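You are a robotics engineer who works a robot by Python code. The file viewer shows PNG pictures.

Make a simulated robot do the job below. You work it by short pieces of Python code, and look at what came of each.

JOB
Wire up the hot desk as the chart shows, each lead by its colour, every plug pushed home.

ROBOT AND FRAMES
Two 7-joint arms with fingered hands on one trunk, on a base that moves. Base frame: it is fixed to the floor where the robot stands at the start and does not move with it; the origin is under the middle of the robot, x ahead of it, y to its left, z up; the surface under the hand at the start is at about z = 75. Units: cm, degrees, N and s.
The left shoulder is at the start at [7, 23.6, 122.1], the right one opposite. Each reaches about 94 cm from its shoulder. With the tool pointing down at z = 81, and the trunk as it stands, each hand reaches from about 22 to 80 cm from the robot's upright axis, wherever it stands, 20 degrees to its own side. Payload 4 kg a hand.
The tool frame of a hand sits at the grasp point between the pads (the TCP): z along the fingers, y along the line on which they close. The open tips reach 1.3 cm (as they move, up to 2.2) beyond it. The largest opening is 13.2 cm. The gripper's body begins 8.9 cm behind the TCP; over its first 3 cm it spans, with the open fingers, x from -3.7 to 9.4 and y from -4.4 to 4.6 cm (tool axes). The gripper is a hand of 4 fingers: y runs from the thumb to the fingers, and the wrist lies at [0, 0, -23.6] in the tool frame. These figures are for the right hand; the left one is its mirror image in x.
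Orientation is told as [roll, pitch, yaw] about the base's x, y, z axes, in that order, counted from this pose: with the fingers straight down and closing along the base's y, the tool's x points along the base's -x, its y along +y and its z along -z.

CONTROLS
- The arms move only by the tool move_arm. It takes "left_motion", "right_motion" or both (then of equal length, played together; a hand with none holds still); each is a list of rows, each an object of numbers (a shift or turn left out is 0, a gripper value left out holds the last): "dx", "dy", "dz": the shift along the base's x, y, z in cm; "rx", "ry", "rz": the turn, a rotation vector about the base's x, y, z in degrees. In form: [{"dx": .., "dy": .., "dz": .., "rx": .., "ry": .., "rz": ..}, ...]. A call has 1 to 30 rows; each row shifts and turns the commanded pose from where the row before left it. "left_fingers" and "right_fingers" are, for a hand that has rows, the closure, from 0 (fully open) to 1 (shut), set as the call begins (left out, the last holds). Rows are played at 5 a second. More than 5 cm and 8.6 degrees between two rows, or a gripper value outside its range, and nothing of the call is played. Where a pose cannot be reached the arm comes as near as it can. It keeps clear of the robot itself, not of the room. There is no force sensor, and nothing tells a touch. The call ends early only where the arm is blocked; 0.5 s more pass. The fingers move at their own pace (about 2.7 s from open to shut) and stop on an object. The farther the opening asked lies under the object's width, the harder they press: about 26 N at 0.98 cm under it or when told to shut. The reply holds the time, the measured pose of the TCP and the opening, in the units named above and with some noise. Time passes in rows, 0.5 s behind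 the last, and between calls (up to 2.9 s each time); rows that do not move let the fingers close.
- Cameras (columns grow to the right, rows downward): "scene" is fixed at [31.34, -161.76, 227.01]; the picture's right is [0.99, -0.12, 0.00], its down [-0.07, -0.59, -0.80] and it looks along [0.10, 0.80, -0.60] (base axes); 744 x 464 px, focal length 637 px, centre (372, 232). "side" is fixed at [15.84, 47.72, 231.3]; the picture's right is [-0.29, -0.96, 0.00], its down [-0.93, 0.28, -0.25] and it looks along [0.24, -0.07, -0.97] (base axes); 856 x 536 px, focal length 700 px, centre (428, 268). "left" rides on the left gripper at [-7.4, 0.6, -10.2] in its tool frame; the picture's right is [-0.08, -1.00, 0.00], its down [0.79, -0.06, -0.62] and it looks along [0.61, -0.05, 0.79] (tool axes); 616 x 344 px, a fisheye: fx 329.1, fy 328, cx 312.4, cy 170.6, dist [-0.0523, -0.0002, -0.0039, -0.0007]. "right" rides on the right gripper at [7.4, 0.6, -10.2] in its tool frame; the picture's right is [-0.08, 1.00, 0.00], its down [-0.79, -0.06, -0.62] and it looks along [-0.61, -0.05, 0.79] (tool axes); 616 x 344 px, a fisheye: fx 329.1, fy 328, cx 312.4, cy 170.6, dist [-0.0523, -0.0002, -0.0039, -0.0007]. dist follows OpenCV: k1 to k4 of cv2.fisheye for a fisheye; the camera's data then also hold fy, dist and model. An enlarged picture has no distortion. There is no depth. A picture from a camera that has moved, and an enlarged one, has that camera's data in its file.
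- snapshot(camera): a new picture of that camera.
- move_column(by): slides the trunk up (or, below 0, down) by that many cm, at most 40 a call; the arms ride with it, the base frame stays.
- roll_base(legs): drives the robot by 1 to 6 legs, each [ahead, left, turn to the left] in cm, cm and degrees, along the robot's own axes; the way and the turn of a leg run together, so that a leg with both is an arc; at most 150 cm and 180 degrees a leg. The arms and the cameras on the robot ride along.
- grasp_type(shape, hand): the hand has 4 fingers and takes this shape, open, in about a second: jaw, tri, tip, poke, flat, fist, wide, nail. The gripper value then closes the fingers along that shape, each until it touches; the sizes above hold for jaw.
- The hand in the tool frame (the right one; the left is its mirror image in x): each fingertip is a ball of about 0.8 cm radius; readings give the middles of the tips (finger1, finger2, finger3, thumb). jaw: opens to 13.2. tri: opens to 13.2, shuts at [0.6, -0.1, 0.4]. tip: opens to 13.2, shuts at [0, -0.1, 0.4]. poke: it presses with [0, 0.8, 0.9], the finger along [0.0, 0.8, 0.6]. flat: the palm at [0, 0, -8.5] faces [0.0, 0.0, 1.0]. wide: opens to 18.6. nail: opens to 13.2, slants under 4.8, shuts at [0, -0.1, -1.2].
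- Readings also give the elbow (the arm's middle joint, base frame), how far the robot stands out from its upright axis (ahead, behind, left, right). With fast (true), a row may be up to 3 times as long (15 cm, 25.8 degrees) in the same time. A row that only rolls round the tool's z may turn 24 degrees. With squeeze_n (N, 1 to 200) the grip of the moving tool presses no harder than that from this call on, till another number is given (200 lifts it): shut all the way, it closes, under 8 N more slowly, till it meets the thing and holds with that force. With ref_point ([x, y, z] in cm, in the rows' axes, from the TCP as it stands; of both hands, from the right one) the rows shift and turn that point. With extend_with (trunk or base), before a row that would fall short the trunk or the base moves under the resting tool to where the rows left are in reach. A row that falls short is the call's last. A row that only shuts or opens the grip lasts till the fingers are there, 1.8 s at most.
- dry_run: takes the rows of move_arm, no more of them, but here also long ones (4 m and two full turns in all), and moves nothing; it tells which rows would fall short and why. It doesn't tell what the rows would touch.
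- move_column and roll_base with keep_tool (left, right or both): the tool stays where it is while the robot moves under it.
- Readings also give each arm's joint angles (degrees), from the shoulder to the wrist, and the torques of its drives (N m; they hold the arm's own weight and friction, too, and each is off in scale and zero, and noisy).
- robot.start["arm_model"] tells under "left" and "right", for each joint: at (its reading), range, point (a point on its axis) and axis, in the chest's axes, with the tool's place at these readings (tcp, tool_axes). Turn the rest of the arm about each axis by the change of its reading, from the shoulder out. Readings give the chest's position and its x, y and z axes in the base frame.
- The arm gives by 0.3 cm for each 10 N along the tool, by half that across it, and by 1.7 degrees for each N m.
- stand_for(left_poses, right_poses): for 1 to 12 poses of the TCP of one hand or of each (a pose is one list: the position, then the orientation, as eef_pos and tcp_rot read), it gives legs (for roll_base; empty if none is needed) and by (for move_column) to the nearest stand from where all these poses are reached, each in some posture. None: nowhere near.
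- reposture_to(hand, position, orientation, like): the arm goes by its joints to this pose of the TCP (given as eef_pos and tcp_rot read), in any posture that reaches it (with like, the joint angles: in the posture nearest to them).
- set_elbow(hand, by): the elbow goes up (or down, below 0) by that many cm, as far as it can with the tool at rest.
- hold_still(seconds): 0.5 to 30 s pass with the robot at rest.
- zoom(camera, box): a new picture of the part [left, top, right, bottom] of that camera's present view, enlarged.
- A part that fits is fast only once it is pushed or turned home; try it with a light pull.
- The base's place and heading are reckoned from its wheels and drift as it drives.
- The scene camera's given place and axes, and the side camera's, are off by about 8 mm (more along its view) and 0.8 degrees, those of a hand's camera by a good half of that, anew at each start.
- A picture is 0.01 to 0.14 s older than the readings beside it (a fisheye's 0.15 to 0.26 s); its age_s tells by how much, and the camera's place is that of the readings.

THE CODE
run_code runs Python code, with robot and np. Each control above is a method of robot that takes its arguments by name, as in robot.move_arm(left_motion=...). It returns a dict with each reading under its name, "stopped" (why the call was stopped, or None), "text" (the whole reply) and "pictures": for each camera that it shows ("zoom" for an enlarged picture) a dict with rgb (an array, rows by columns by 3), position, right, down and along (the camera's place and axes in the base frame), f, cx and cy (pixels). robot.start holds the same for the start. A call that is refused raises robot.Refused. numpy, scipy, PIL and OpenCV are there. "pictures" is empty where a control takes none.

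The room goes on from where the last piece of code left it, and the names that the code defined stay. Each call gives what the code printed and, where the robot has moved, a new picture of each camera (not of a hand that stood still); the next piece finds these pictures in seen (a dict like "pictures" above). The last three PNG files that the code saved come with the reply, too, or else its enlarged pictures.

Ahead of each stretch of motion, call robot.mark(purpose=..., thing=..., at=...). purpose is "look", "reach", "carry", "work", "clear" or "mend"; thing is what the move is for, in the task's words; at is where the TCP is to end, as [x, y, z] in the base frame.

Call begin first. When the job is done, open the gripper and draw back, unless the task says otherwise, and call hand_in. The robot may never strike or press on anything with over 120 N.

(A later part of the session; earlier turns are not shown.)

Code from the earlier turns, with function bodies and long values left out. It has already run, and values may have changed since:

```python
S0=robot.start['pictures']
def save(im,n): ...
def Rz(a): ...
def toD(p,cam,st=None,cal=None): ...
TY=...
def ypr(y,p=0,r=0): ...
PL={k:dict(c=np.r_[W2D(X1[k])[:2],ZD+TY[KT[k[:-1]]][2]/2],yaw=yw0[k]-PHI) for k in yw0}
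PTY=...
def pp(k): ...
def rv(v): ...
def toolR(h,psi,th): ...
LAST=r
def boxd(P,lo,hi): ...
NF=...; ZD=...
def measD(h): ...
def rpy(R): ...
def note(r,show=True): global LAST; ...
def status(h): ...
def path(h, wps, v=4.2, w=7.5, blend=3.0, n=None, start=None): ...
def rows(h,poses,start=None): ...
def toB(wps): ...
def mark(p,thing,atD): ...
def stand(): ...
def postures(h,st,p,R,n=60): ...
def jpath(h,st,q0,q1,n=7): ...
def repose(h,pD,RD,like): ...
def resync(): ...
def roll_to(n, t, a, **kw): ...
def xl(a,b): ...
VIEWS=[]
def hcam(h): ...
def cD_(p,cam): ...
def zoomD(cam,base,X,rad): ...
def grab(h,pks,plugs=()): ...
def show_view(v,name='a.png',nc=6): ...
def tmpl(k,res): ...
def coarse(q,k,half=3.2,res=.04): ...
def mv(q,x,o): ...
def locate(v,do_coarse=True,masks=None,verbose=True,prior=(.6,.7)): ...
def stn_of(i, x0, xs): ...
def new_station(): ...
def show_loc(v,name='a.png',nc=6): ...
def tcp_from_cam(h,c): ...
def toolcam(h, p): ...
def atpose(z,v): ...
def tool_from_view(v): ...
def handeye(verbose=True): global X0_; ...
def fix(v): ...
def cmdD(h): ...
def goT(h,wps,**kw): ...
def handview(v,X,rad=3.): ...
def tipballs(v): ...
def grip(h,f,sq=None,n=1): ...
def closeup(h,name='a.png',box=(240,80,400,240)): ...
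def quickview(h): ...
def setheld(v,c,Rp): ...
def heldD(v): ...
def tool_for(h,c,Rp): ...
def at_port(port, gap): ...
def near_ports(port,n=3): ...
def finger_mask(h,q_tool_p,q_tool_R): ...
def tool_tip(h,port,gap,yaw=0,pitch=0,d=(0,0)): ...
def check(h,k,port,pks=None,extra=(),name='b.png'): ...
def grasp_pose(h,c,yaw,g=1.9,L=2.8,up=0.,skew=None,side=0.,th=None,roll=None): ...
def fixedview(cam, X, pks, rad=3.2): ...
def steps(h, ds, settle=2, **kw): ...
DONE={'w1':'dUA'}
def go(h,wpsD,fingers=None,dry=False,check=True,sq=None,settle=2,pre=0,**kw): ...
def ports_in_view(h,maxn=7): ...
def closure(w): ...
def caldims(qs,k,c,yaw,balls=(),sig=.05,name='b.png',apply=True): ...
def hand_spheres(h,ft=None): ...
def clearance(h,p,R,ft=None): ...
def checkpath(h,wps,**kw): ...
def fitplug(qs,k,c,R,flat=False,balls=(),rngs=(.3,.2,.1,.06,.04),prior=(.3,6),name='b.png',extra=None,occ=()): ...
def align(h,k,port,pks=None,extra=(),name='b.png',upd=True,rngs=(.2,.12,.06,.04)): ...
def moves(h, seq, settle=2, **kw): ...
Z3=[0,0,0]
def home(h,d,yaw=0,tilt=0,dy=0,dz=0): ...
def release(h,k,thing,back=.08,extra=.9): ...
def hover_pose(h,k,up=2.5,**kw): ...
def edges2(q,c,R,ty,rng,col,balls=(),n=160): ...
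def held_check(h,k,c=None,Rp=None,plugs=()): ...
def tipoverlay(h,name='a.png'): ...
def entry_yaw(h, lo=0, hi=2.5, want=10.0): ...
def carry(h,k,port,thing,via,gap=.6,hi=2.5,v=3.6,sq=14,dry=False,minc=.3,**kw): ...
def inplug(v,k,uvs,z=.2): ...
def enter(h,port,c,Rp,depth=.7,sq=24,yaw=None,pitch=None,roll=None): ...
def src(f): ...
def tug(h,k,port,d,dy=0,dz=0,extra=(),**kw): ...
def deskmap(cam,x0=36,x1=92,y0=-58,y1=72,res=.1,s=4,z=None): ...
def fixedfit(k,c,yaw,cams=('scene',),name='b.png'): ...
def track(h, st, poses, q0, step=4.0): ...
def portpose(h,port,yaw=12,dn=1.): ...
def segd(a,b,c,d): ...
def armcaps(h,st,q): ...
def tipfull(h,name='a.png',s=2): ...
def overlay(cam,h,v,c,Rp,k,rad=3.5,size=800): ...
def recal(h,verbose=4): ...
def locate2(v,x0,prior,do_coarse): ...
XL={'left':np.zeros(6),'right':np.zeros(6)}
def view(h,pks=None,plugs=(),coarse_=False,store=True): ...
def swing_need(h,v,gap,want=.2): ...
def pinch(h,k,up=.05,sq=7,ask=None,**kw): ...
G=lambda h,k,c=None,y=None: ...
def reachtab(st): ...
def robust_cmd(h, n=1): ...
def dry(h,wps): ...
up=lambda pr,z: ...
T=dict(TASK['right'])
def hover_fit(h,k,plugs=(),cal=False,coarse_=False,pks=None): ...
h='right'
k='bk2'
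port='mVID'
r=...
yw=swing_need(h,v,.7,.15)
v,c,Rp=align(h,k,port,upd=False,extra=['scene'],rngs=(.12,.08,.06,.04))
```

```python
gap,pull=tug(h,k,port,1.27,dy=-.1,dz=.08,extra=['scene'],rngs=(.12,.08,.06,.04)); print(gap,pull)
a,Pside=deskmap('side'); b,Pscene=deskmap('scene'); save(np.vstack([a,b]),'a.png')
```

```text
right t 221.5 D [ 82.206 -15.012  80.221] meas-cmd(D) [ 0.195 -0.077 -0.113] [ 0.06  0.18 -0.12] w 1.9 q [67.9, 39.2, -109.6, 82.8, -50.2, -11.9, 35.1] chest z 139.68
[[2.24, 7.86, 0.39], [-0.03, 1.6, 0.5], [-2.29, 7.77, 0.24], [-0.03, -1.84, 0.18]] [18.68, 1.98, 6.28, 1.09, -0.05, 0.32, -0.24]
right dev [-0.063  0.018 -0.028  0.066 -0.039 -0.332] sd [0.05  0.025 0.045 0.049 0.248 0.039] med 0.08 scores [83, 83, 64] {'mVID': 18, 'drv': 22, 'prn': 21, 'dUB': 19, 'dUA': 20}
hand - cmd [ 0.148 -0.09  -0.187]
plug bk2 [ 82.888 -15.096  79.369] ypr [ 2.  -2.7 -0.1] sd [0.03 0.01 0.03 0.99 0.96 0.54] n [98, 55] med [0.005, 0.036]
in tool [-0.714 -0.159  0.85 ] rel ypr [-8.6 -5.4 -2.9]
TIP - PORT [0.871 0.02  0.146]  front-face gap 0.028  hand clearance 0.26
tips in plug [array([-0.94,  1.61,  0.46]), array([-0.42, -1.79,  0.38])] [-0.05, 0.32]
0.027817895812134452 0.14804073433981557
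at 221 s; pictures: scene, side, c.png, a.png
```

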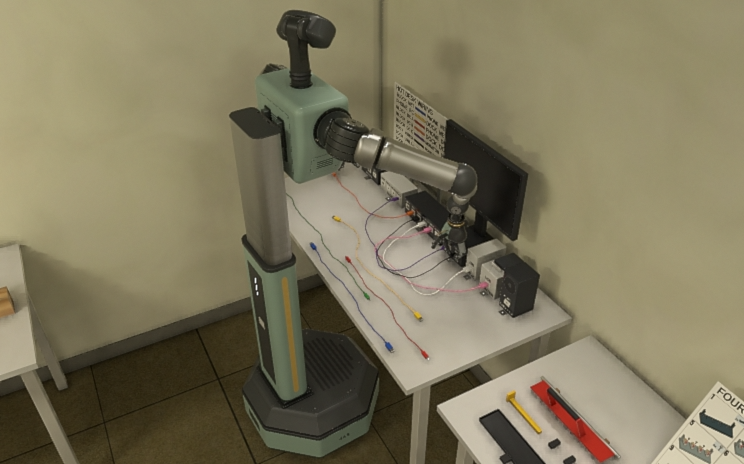

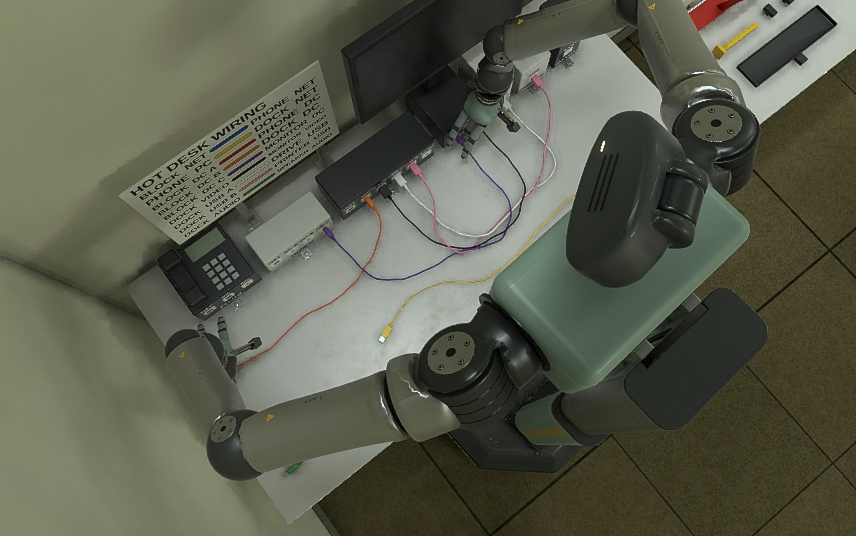

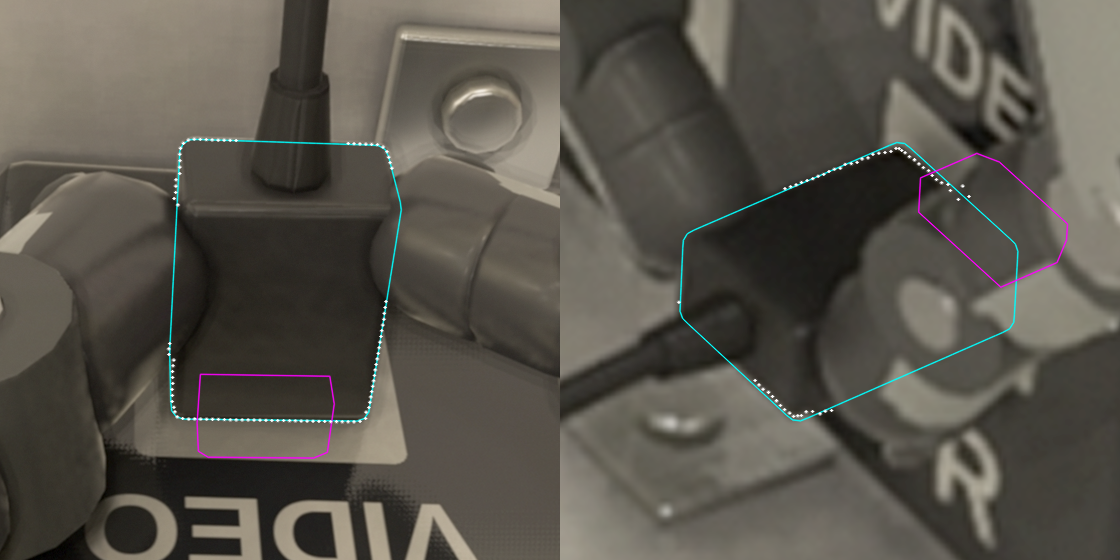

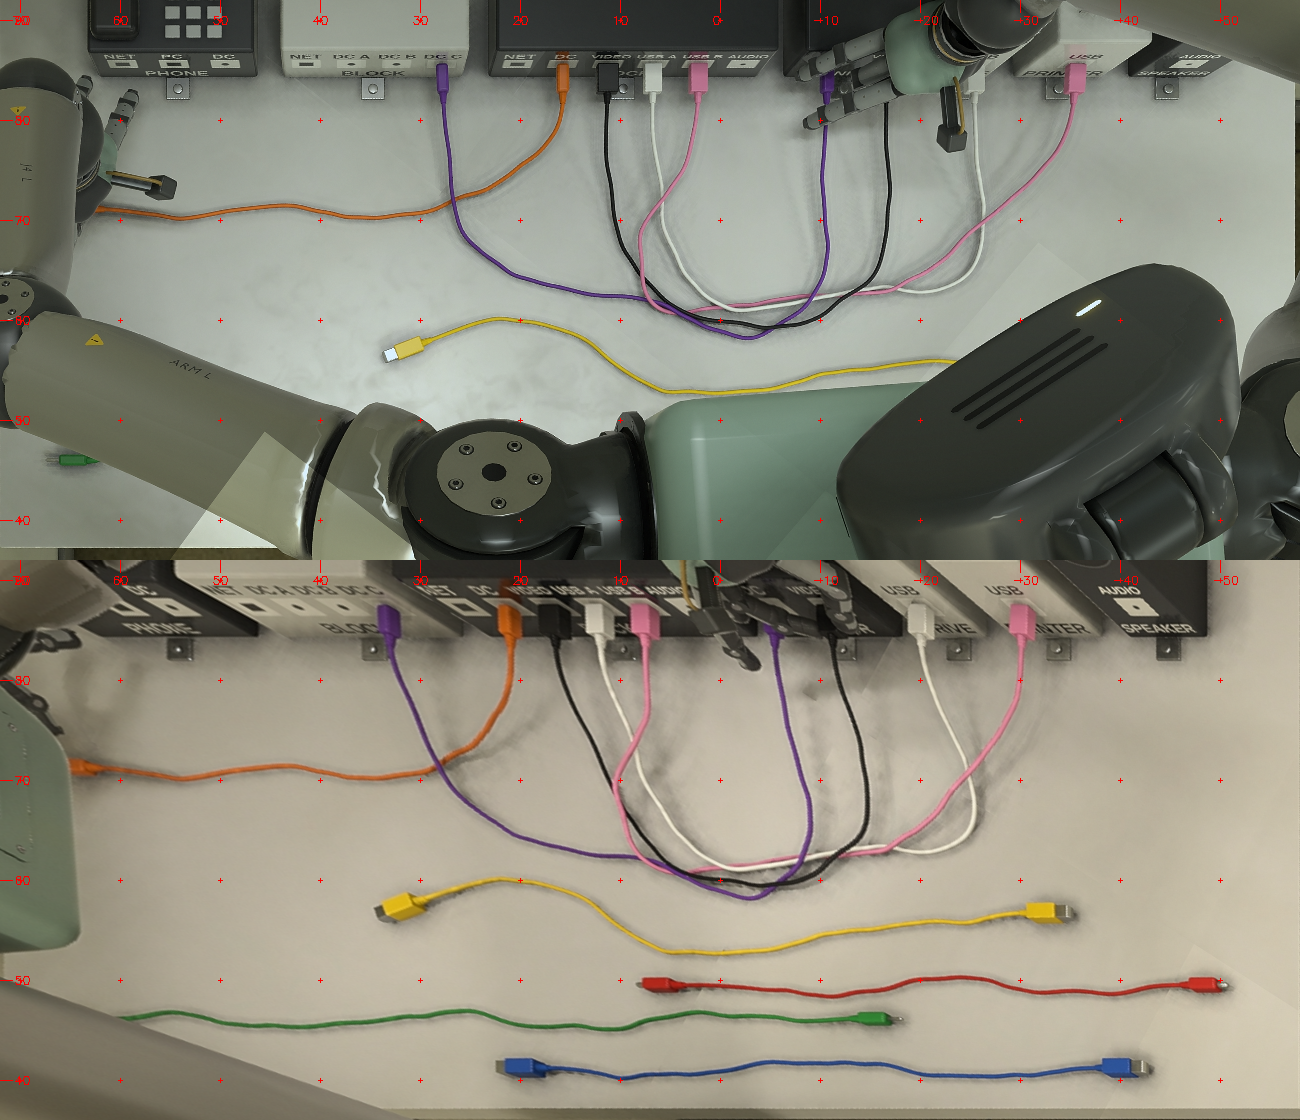

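```python
DONE['bk2']='mVID'
st=stand(); o_=np.r_[st[:2],0]
def simst(pr,dz=0,da=0,dt=0): return (o_+Rz(-da)@(pr[0]-o_-[0,dt,0])-[0,0,dz],Rz(-da)@pr[1])
Rn=Rz(12)@rv([6,0,0])@toolR('right',0,5); fin=(pp('dNET')+[-2.0+1.3,.3,.9],Rn); pre=(pp('dNET')+[-5.5,0,1.3],Rn)
for dz,da,dt in((0,0,0),(-4,0,0),(-8,0,0),(0,4,0),(0,7,0),(0,0,4),(-4,3,0)):
    wps=[up(T['y2'],4),simst((np.array([66.,-10,84]),toolR('right',-40,5)),dz,da,dt),simst((np.array([74.,14,83]),toolR('right',0,5)),dz,da,dt),simst(pre,dz,da,dt),simst(fin,dz,da,dt)]
    print(dz,da,dt,robot.dry_run(right_motion=rows('right',toB(wps)))['text'].split('\n')[0][:150])
```

```text
0 0 0 every row is in reach
-4 0 0 every row is in reach
-8 0 0 every row is in reach
0 4 0 every row is in reach
0 7 0 every row is in reach
0 0 4 every row is in reach
-4 3 0 every row is in reach
at 221 s; pictures: scene, side
```

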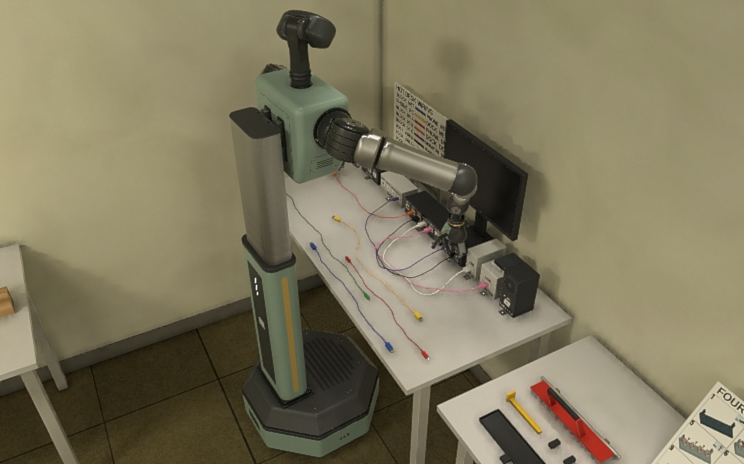

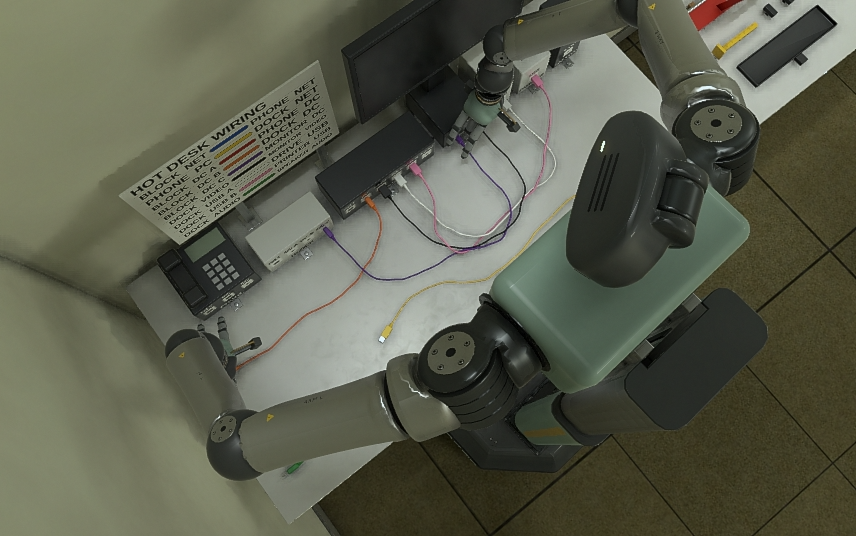

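```python
for rl in(4,6):
  Rn=Rz(12)@rv([rl,0,0])@toolR('right',0,5)
  for d in([0,0,0],[1,0,0],[2,0,0],[0,1,0],[0,2,0],[1.5,1.5,0]):
    wps=[up(T['y2'],4),(np.array([66.,-10,84]),toolR('right',-40,5)),(np.array([74.,14,83]),toolR('right',0,5)),(pre[0],Rn),(fin[0]+d,Rn)]
    print(rl,d,robot.dry_run(right_motion=rows('right',toB(wps)))['text'].split('\n')[0][:150])
print(postures('right',st,*fin)[:3]); print(postures('right',st-[0,0,0,6],*fin)[:3])
```

```text
4 [0, 0, 0] every row is in reach
4 [1, 0, 0] every row is in reach
4 [2, 0, 0] every row is in reach
4 [0, 1, 0] every row is in reach
4 [0, 2, 0] right hand would fall short: row 5 (row 5: the arm would meet the robot's body; short by 1.2 cm and 0.0 degrees; the last pose is in reach with the tr
4 [1.5, 1.5, 0] right hand would fall short: row 5 (row 5: joint 2 at its end (1 is at the shoulder); short by 1.9 cm and 0.0 degrees; the last pose is in reach with 
6 [0, 0, 0] every row is in reach
6 [1, 0, 0] every row is in reach
6 [2, 0, 0] every row is in reach
6 [0, 1, 0] every row is in reach
6 [0, 2, 0] every row is in reach
6 [1.5, 1.5, 0] right hand would fall short: row 5 (row 5: the arm would meet the robot's body; short by 1.2 cm and 0.0 degrees; the last pose is in reach with the tr
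[(array([ 43., -13., -46.,  35., -47., -57.,  -8.]), 10, array([ 62.,  -6., 117.])), (array([ 42., -13., -44.,  36., -46., -59., -11.]), 10, array([ 61.,  -6., 116.])), (array([ 40., -14., -42.,  37., -44., -61., -14.]), 9, array([ 61.,  -6., 116.]))]
[(array([  70.,  -11., -104.,   46.,  -61.,   -7.,   50.]), 12, array([ 69.,  -6., 122.])), (array([  70.,  -11., -105.,   46.,  -61.,   -6.,   51.]), 12, array([ 69.,  -6., 122.])), (array([ 36., -14., -31.,  50., -53., -76., -11.]), 9, array([ 60.,  -6., 108.]))]
at 221 s; pictures: scene, side
```

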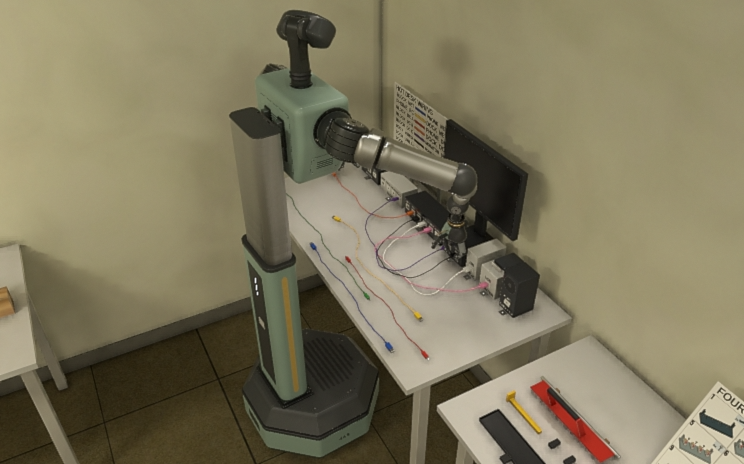

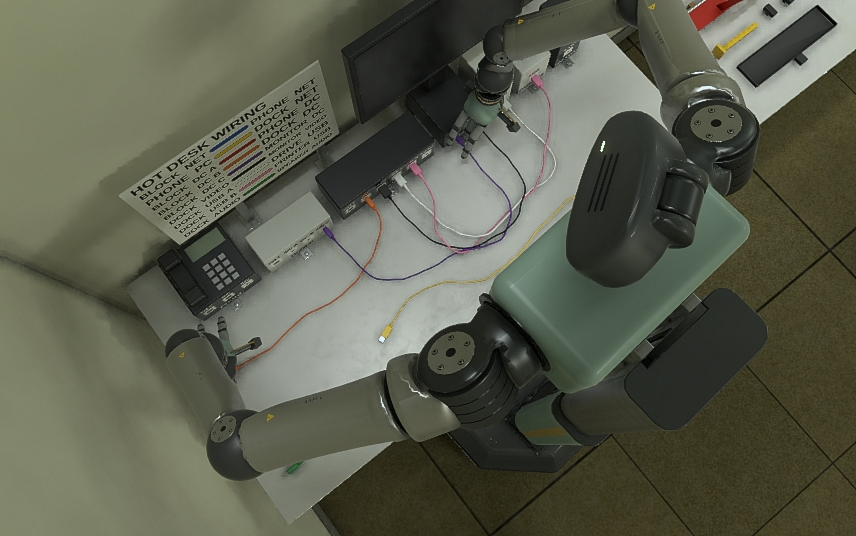

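```python
release(h,'bk2','black lead',extra=.7); recal(h,verbose=False)
k='y2'; GK=dict(g=1.95,skew=14,roll=3.5); p,R=cmdD(h); pG,RG=hover_pose(h,k,**GK); mark('reach','yellow lead: right plug',pG-[0,0,2.6])
wp=[(p+[-.8,0,2.8],R),(np.array([72.,-20,86.]),toolR(h,-15,5)),(pG+[.8,.4,4.],RG),(pG,RG)]
if checkpath(h,wp,blend=1.8)>.1:
    r=goT(h,wp,blend=1.8,fingers=closure(1.5+1.1))
    if r: v=hover_fit(h,k,plugs=['r2','bl2'])
```

```text
opened to 2.72
clearance [ 0.7  2.   4.5  5.9  7.4  8.2  8.7  9.3  9.7 10.5 11.6 12.9 14.4 15.9 16.5 16.7]
right t 227.7 D [ 56.691 -31.964  78.952] meas-cmd(D) [ 0.1   -0.104  0.023] [-0.03  0.13  0.16] w 2.62 q [46.6, 75.6, -112.7, 115.8, -27.0, -38.6, 103.2] chest z 139.86
   elbow [ 49. -50. 131.]
right dev [-0.109  0.061  0.132 -0.004 -0.01   0.029] sd [0.141 0.061 0.08  0.194 0.111 0.171] med 0.05 scores [121, 121, 121] {'spk': 33, 'r2': 0, 'bl2': 104}
hand - cmd [ 0.007  0.059 -0.088]
plug y2 [ 56.517 -32.768  75.779] ypr [-90.3  -0.   -0. ] sd [0.   0.01 0.   0.05 0.05 0.28] n [141] med [0.007]
moved by [-0.001 -0.177  0.001] 1.1
at 228 s; pictures: scene, right, side, b.png
```

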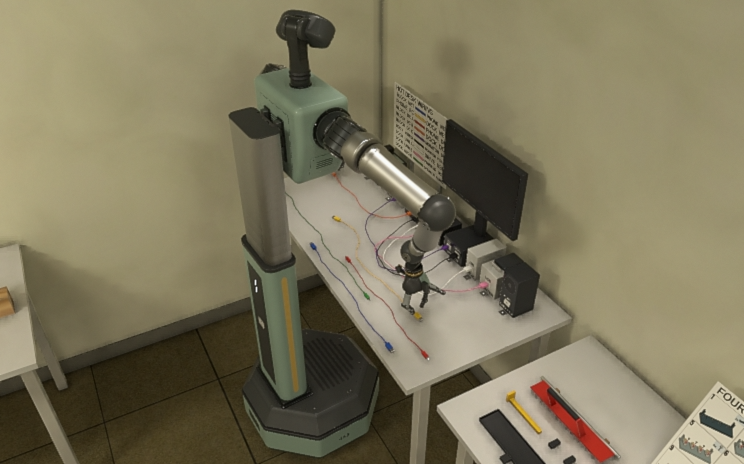

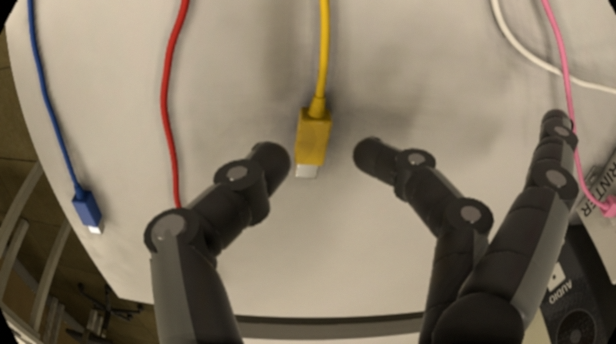

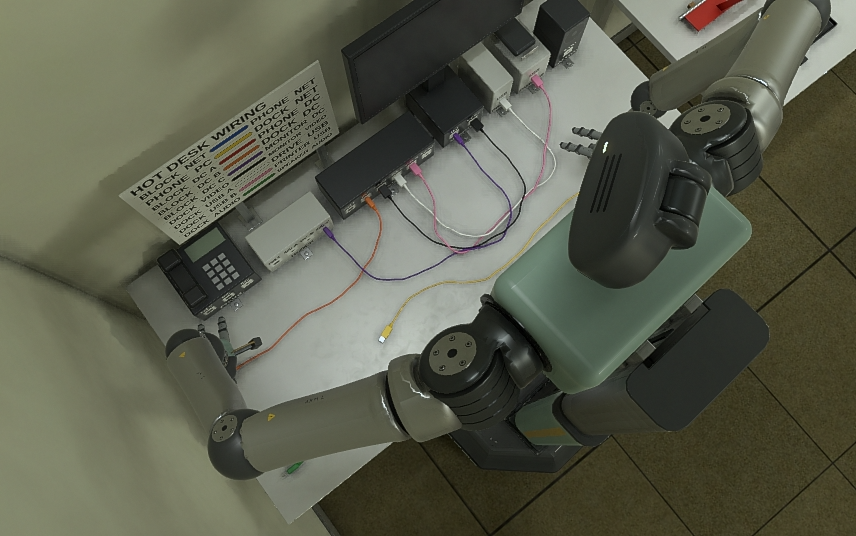

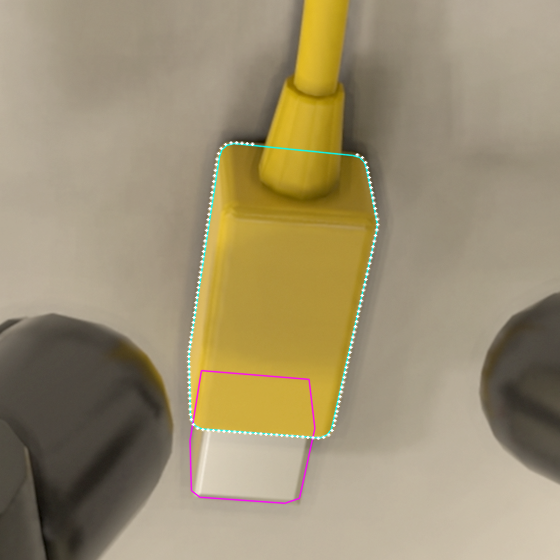

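```python
keep=list(TY['NET']); c0=PL[k]['c'].copy(); y0=PL[k]['yaw']
qh=handview(v,c0); qs_=toD(zoomD('scene',S0['scene'],c0,3.2),'scene')
for dims in ([2.8,1.5,1.3,.15],[2.767,1.47,1.272,.143]):
    TY['NET'][:4]=dims; c0[2]=ZD+dims[2]/2
    fitplug([qh],k,c0,ypr(y0),balls=tipballs(v),rngs=(.2,.1,.06,.04),name=None); fitplug([qs_],k,c0,ypr(y0),flat=True,rngs=(.3,.2,.1),name=None)
TY['NET'][:]=keep
XL[h]=np.zeros(6); PL[k]=dict(c=np.array([56.518,-32.591,75.777]),yaw=-90.5)
v=view(h,plugs=['y2','bl2'])
c,y=caldims([handview(v,c0)],k,PL[k]['c'],-90.3,tipballs(v),apply=False)
```

```text
plug y2 [ 56.533 -32.831  75.683] ypr [-90.   -0.2   0.1] sd [0.01 0.06 0.08 1.76 0.71 0.37] n [141] med [0.001]
plug y2 [ 56.534 -32.771  75.791] ypr [-90.1  -0.    0. ] sd [0.01 0.03 0.   0.05 0.05 0.82] n [108] med [0.017]
plug y2 [ 56.495 -32.67   75.908] ypr [-89.9   0.5  -0.2] sd [0.01 0.06 0.08 1.69 0.73 0.36] n [141] med [0.002]
plug y2 [ 56.54  -32.748  75.778] ypr [-89.8  -0.   -0. ] sd [0.01 0.03 0.   0.05 0.05 0.76] n [108] med [0.01]
right dev [ 0.     0.366 -0.301 -1.347  0.17  -0.143] sd [0.032 0.067 0.113 0.351 0.059 0.052] med 0.1 scores [200, 200] {'spk': 32, 'y2': 106, 'bl2': 104}
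dims [2.787 1.473 1.249 0.155] [ 56.524 -32.625  75.766] -89.8 med 0.13
at 228 s; pictures: b.png
```

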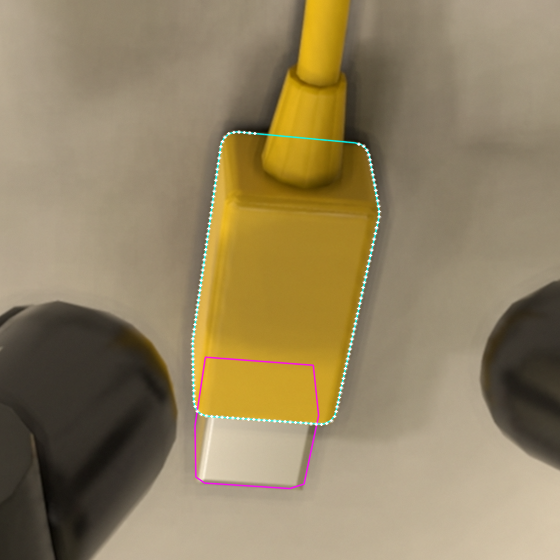

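```python
TY['NET'][:4]=[2.79,1.49,1.29,.15]; PL[k]=dict(c=np.array([56.52,-32.765,ZD+.645]),yaw=-90.1); XL[h]=np.zeros(6)
o=pinch(h,k,up=0.,ask=.95,**GK)
if o: v,c,Rp=o
```

```text
right t 228.8 D [ 56.608 -32.092  76.852] meas-cmd(D) [0.036 0.    0.335] [-0.31  0.29 -0.24] w 2.66 q [45.9, 72.4, -115.2, 111.5, -23.0, -37.9, 101.7] chest z 139.86
   elbow [ 50. -49. 130.]
right t 230.3 D [ 56.578 -32.112  76.782] meas-cmd(D) [ 0.006 -0.02   0.265] [-0.29  0.19  0.07] w 1.51 q [45.9, 72.4, -115.3, 111.4, -22.8, -37.6, 101.4] chest z 139.83
[[2.34, 9.01, -0.32], [0.0, 1.19, 0.4], [-2.26, 9.03, -0.3], [0.03, -1.58, 0.32]] [5.67, 9.07, 2.89, 1.96, 0.78, -0.31, -0.21]
[[2.3, 8.36, 0.25], [0.0, 1.19, 0.4], [-2.31, 8.02, 0.22], [0.03, -1.58, 0.32]] 1.51
right dev [ 0.097 -0.174 -0.118  0.005  0.007  0.007] sd [0.232 0.174 0.135 0.193 0.199 0.197] med 0.13 scores [29, 29] {'spk': 45}
hand - cmd [ 0.106 -0.001  0.158] tips over desk [1.53, 1.17, 1.96, 1.08]
plug y2 [ 56.74  -32.929  75.775] ypr [-82.9   1.   -0.1] sd [0.02 0.06 0.08 1.58 0.97 0.45] n [88] med [0.001]
in tool [-0.679 -0.182  0.914] rel ypr [-6.6  0.9 -3.5]
tips in plug [array([-0.88,  1.25,  0.52]), array([-0.58, -1.49,  0.25])]
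at 231 s; pictures: scene, right, side, b.png
```

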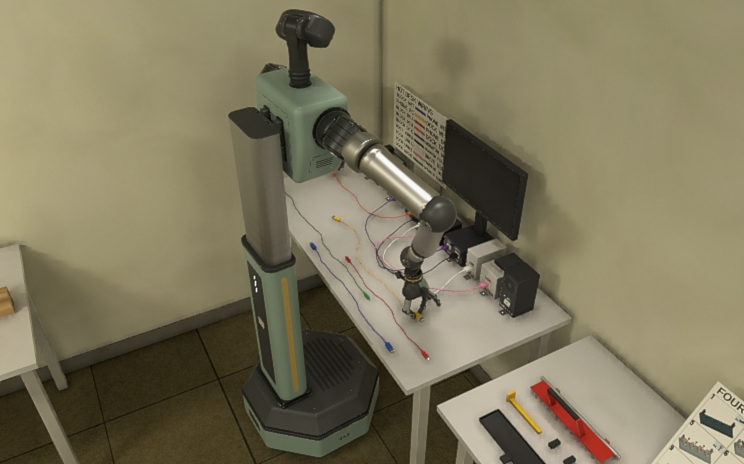

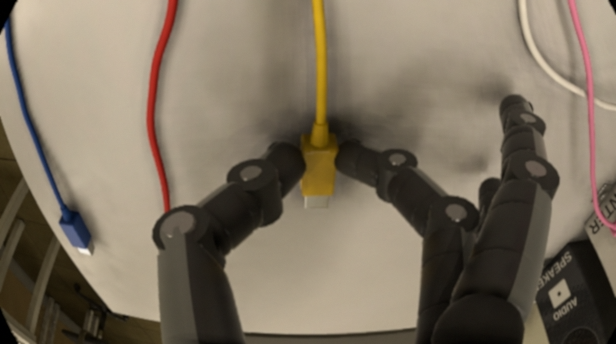

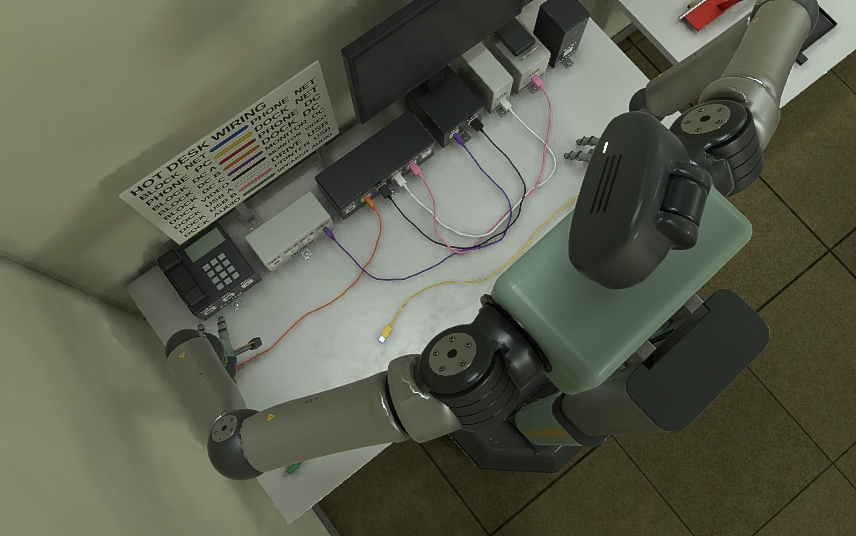

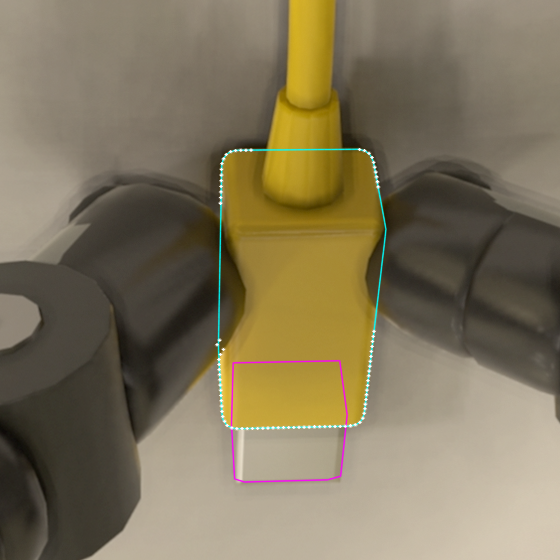

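```python
def plugclear(h,p,R,ft=None,skip=(),verbose=False):
    C,r=hand_spheres(h,ft); t=np.array(ft or LAST[h+'_fingertips'])
    C=np.r_[C,[t[0]+[0,.3,.75],t[2]+[0,.3,.75]]]; r=np.r_[r,.3,.3]; P=p+C@R.T; o={}
    for k,port in DONE.items():
        if port in skip: continue
        L,W,H,rr=TY[PTY[port]][:4]; q=pp(port); d=boxd(P,[NF-L+rr,q[1]-W/2+rr,q[2]-H/2+rr],[NF,q[1]+W/2-rr,q[2]+H/2-rr])-rr-r; o[port]=(round(float(d.min()),2),int(d.argmin()))
    if verbose: print({a:b for a,b in o.items() if b[0]<1.5})
    return min(b[0] for b in o.values())
FT={'right':[[2.3,7.8,.38],[0,1.2,.45],[-2.3,7.8,.38],[0,-1.6,.2]],'left':[[-2.3,7.8,.38],[0,1.2,.45],[2.3,7.8,.38],[0,-1.6,.2]]}
port='dNET'
for gp in(.6,-.3,-1.2):
    for yw in(2.5,6): plugclear(h,*tool_tip(h,port,gp,yw),ft=FT[h],verbose=True)
r=carry(h,k,port,'yellow lead: plug to DOCK NET',via=[(56.9,-32.6,79.5,-83),(63,-21,83.5,-60),(71,4,84,-20),(75,19,82.6,0),(78,20.8,80.3,2)])
if r: v,c,Rp=align(h,k,port,extra=['scene']); VIEWS.append(v); plugclear(h,*tool_from_view(v),verbose=True)
```

```text
{'dDC': (1.0, 17), 'bC': (-0.11, 6)}
{'dDC': (0.81, 17), 'bC': (0.15, 6)}
{'dDC': (0.68, 17), 'bC': (-0.21, 6)}
{'dDC': (0.54, 17), 'bC': (-0.24, 6)}
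{'dDC': (0.65, 17), 'bC': (-0.21, 6)}
{'dDC': (0.54, 17), 'bC': (-0.25, 6)}
clearance [18.5 18.3 17.1 15.7 14.3 13.3 12.5 11.9 11.3 10.8 10.4 10.   9.6  9.3  8.9  8.6  8.2  7.3  5.   2.9  2. ]
right t 236.3 D [80.328 20.528 80.254] meas-cmd(D) [ 0.003 -0.188  0.04 ] [ 0.33 -0.26 -0.02] w 1.39 q [63.7, -11.1, -108.1, 49.1, -56.7, -15.2, 55.8] chest z 139.86
   elbow [ 68.  -6. 124.]
right dev [-0.082  0.253  0.038 -0.022  0.019  0.038] sd [0.045 0.037 0.05  0.069 0.201 0.076] med 0.11 scores [76, 37, 35] {'dNET': 32, 'bA': 17, 'bNET': 48, 'dVID': 16}
hand - cmd [-0.011 -0.092  0.049]
plug y2 [81.162 20.584 79.324] ypr [ 3.7 -2.5 -1.1] sd [0.04 0.01 0.04 0.94 1.08 0.43] n [87, 16] med [0.003, 0.02]
in tool [-0.719 -0.156  0.983] rel ypr [-5.  -1.  -4.8]
TIP - PORT [-0.56   0.001  0.108]  front-face gap 1.756  hand clearance 1.9
tips in plug [array([-0.82,  1.15,  0.64]), array([-0.65, -1.52,  0.3 ])] [0.24, -0.16]
{'dDC': (0.93, 17), 'bC': (0.05, 6)}
at 236 s; pictures: scene, right, side, b.png
```

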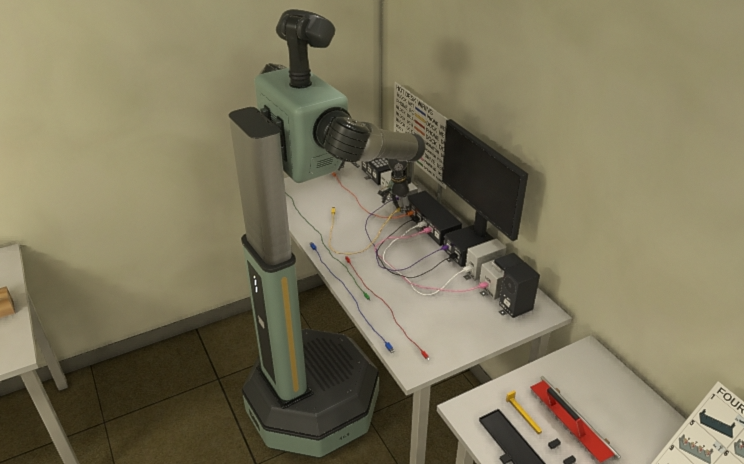

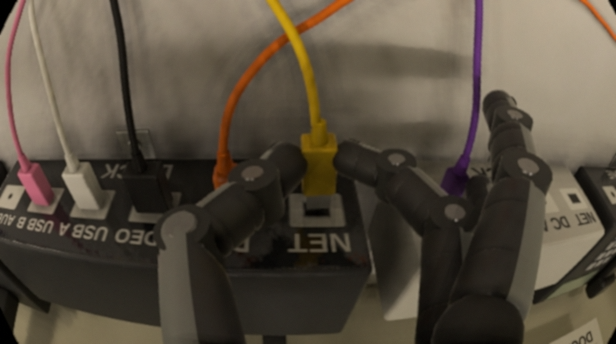

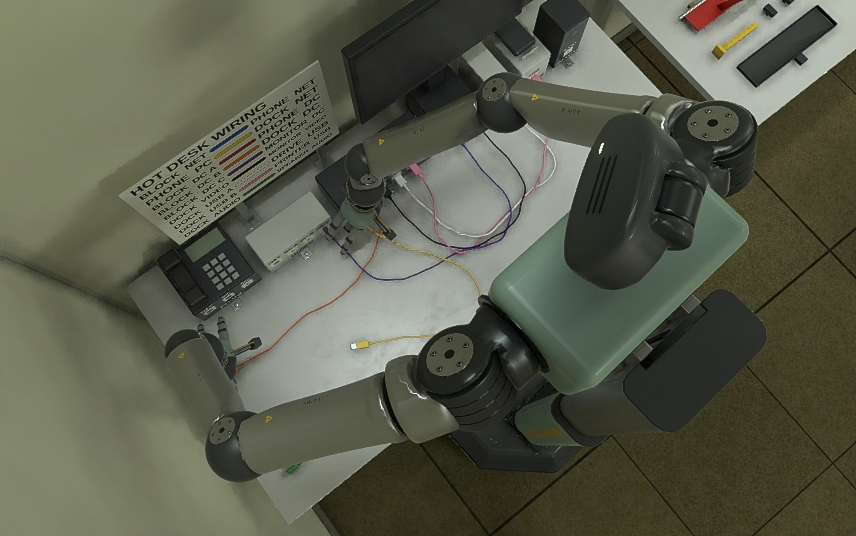

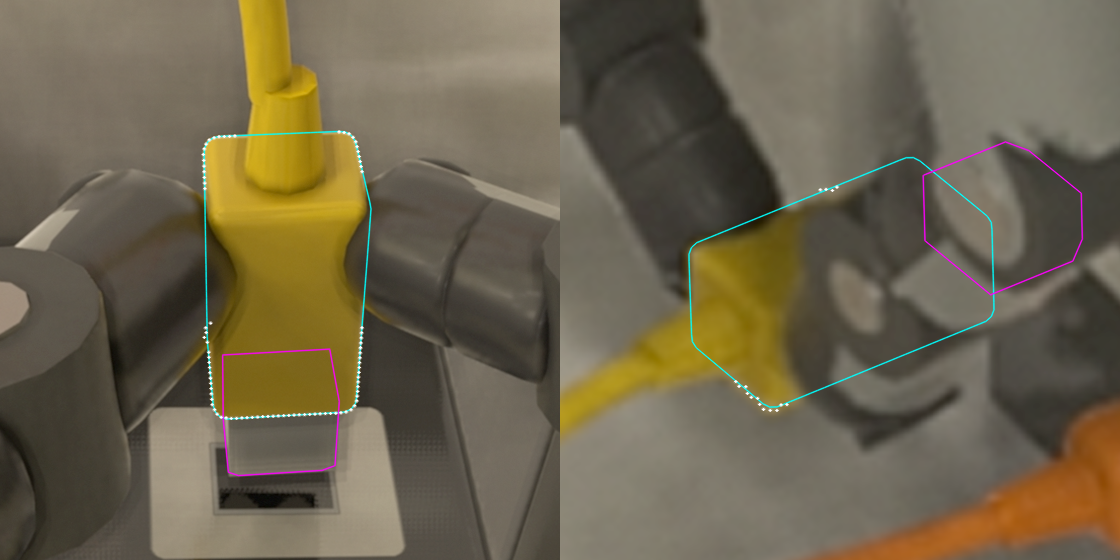

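```python
def tipat(h,port,gap,yaw,pitch,roll):
    ty=PTY[port]; Rp=ypr(yaw,pitch,roll); return tool_for(h,pp(port)-[gap,0,0]-Rp[:,0]*(1.4+TY[ty][4]),Rp)
print(LAST['right_fingertips'])
for ro in(0,1.5,3):
    for gp,yw in((.35,3),(-.3,3),(-1.2,3)):
        P_=tipat(h,port,gp,yw,-1,ro); print(ro,gp,round(clearance(h,*P_),2),end=' '); plugclear(h,*P_,verbose=True)
closeup(h,'a.png',box=(420,120,560,240))
```

```text
[[2.34, 7.87, 0.34], [-0.05, 1.11, 0.39], [-2.36, 7.85, 0.27], [0.03, -1.58, 0.32]]
0 0.35 1.52 {'dDC': (0.77, 17), 'bC': (0.08, 6)}
0 -0.3 0.87 {'dDC': (0.54, 17), 'bC': (0.08, 6)}
0 -1.2 -0.03 {'dDC': (0.5, 17), 'bC': (0.08, 6)}
1.5 0.35 1.52 {'dDC': (0.7, 17), 'bC': (0.28, 6)}
1.5 -0.3 0.87 {'dDC': (0.46, 17), 'bC': (0.27, 6)}
1.5 -1.2 -0.03 {'dDC': (0.42, 17), 'bC': (0.27, 6)}
3 0.35 1.51 {'dDC': (0.63, 17), 'bC': (0.45, 25)}
3 -0.3 0.86 {'dDC': (0.38, 17), 'bC': (0.44, 25)}
3 -1.2 -0.04 {'dDC': (0.34, 17), 'bC': (0.44, 25)}
at 236 s; pictures: a.png
```

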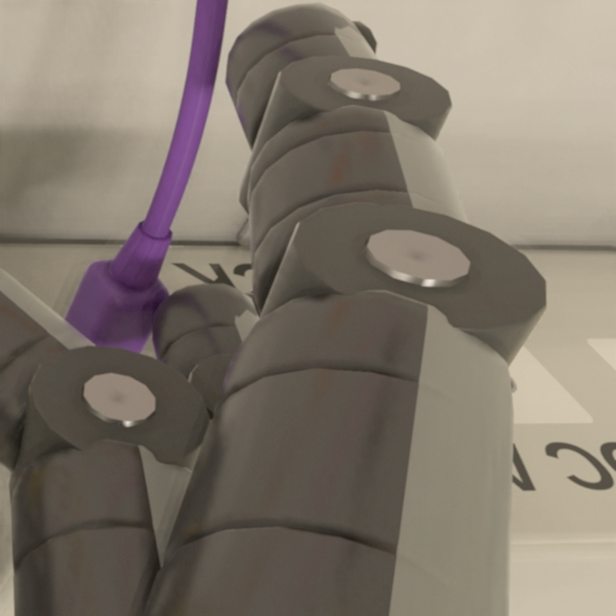

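```python
mark('work','yellow lead: push the plug into DOCK NET',cmdD(h)[0]+[1.75,0,0])
enter(h,port,c,Rp,depth=.8,yaw=2.2,pitch=-.7,roll=1.5)
v,c,Rp=align(h,k,port,upd=False,extra=['scene']); plugclear(h,*tool_from_view(v),verbose=True)
```

```text
right t 238.2 D [81.528 20.671 80.265] meas-cmd(D) [-0.181 -0.093  0.052] [ 0.14 -0.05  0.2 ] w 1.39 q [63.4, -11.2, -106.8, 44.7, -55.4, -10.9, 53.0] chest z 139.73
right dev [-0.077 -0.065  0.027 -0.021  0.002  0.019] sd [0.041 0.032 0.042 0.068 0.184 0.064] med 0.15 scores [84, 85, 41] {'dNET': 32, 'bB': 15, 'bNET': 47, 'dDC': 8, 'dVID': 18, 'bC': 12}
hand - cmd [-0.215 -0.047 -0.085]
plug y2 [82.189 20.613 79.365] ypr [3.4 0.6 2.2] sd [0.03 0.01 0.03 0.92 0.89 0.4 ] n [83, 27] med [0.002, 0.017]
in tool [-0.629 -0.119  0.82 ] rel ypr [-4.2  0.  -4. ]
TIP - PORT [0.471 0.013 0.01 ]  front-face gap 0.727  hand clearance 0.57
tips in plug [array([-0.7 ,  1.15,  0.46]), array([-0.54, -1.45,  0.26])] [1.02, -0.78]
{'dDC': (0.5, 17), 'bC': (0.07, 6)}
at 238 s; pictures: scene, right, side, b.png
```

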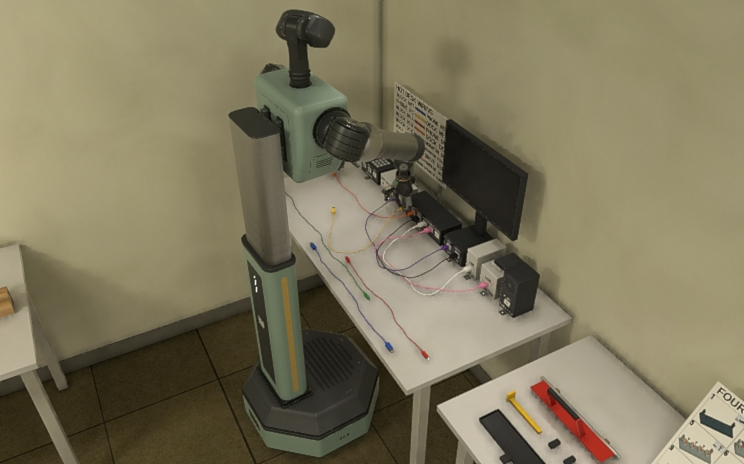

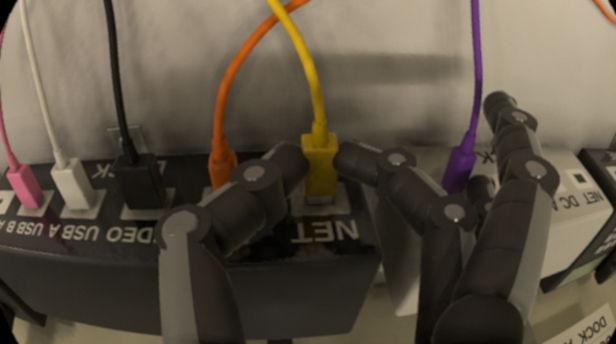

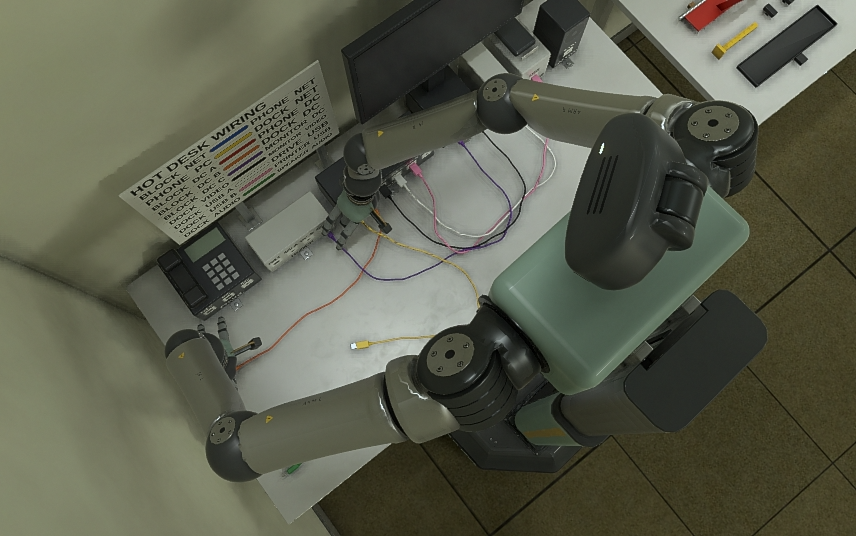

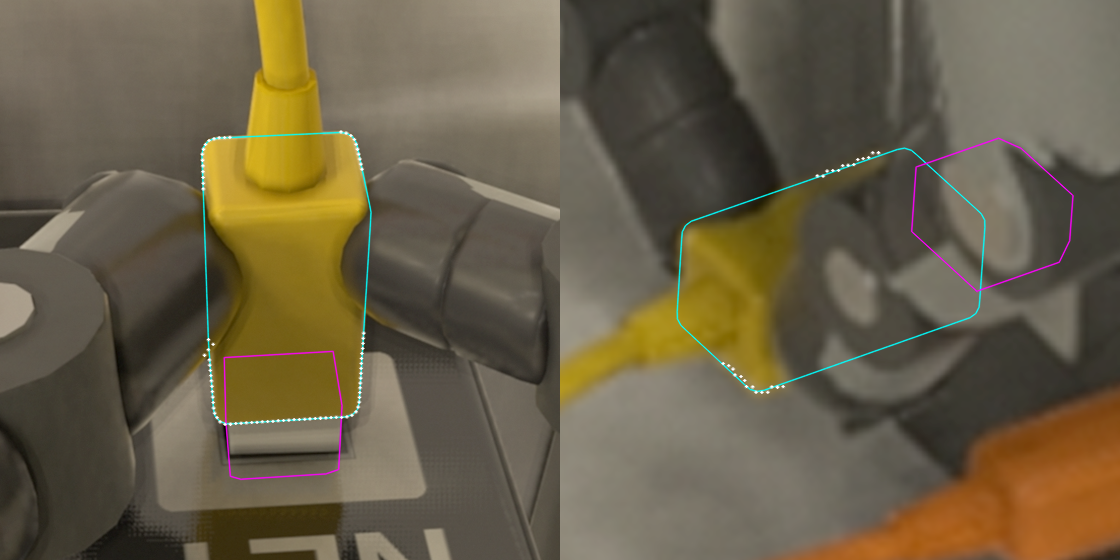

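```python
def home(h,d,yaw=0,tilt=0,dy=0,dz=0,roll=0):
    n=int(np.ceil(d/.28)); s=1 if h=='right' else -1; m=min(2,n)
    return moves(h,[([d/n,dy/n,dz/n],[s*roll/m,-tilt/m,s*yaw/m] if i<m else Z3) for i in range(n)])
yw=swing_need(h,v,.73,.15)
home(h,1.5,yaw=yw,dy=.2,roll=1.2,tilt=1)
v,c,Rp=align(h,k,port,upd=False,extra=['scene']); plugclear(h,*tool_from_view(v),verbose=True)
```

```text
swing 4.0 clearance 0.15 best 0.16
right t 239.9 D [82.358 20.78  80.186] meas-cmd(D) [-0.833 -0.17  -0.03 ] [-0.2   0.47 -0.23] w 1.38 q [64.5, -12.0, -110.3, 42.9, -53.1, -6.6, 50.2] chest z 139.74
[[2.32, 7.81, 0.34], [-0.03, 1.19, 0.45], [-2.27, 7.88, 0.38], [-0.02, -1.5, 0.22]] [29.91, -1.79, 6.02, -5.32, 4.64, -3.02, -0.34]
right dev [-0.106 -0.149 -0.019  0.066  0.005 -0.013] sd [0.041 0.03  0.04  0.07  0.184 0.061] med 0.12 scores [91, 91, 90] {'dNET': 23, 'bB': 16, 'bNET': 46, 'dDC': 14, 'dVID': 20, 'bC': 15}
hand - cmd [-0.951 -0.103 -0.058]
plug y2 [82.872 20.73  79.373] ypr [1.5 0.9 1.6] sd [0.03 0.01 0.03 1.35 0.82 0.59] n [83, 30] med [0.002, 0.009]
in tool [-0.549 -0.177  0.833] rel ypr [-9.8  0.3 -5.4]
TIP - PORT [1.157 0.045 0.004]  front-face gap 0.043  hand clearance 0.25
tips in plug [array([-0.78,  1.22,  0.45]), array([-0.33, -1.43,  0.25])] [4.64, -3.02]
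{'dDC': (0.6, 17), 'bC': (0.27, 6)}
at 240 s; pictures: scene, right, side, b.png
```

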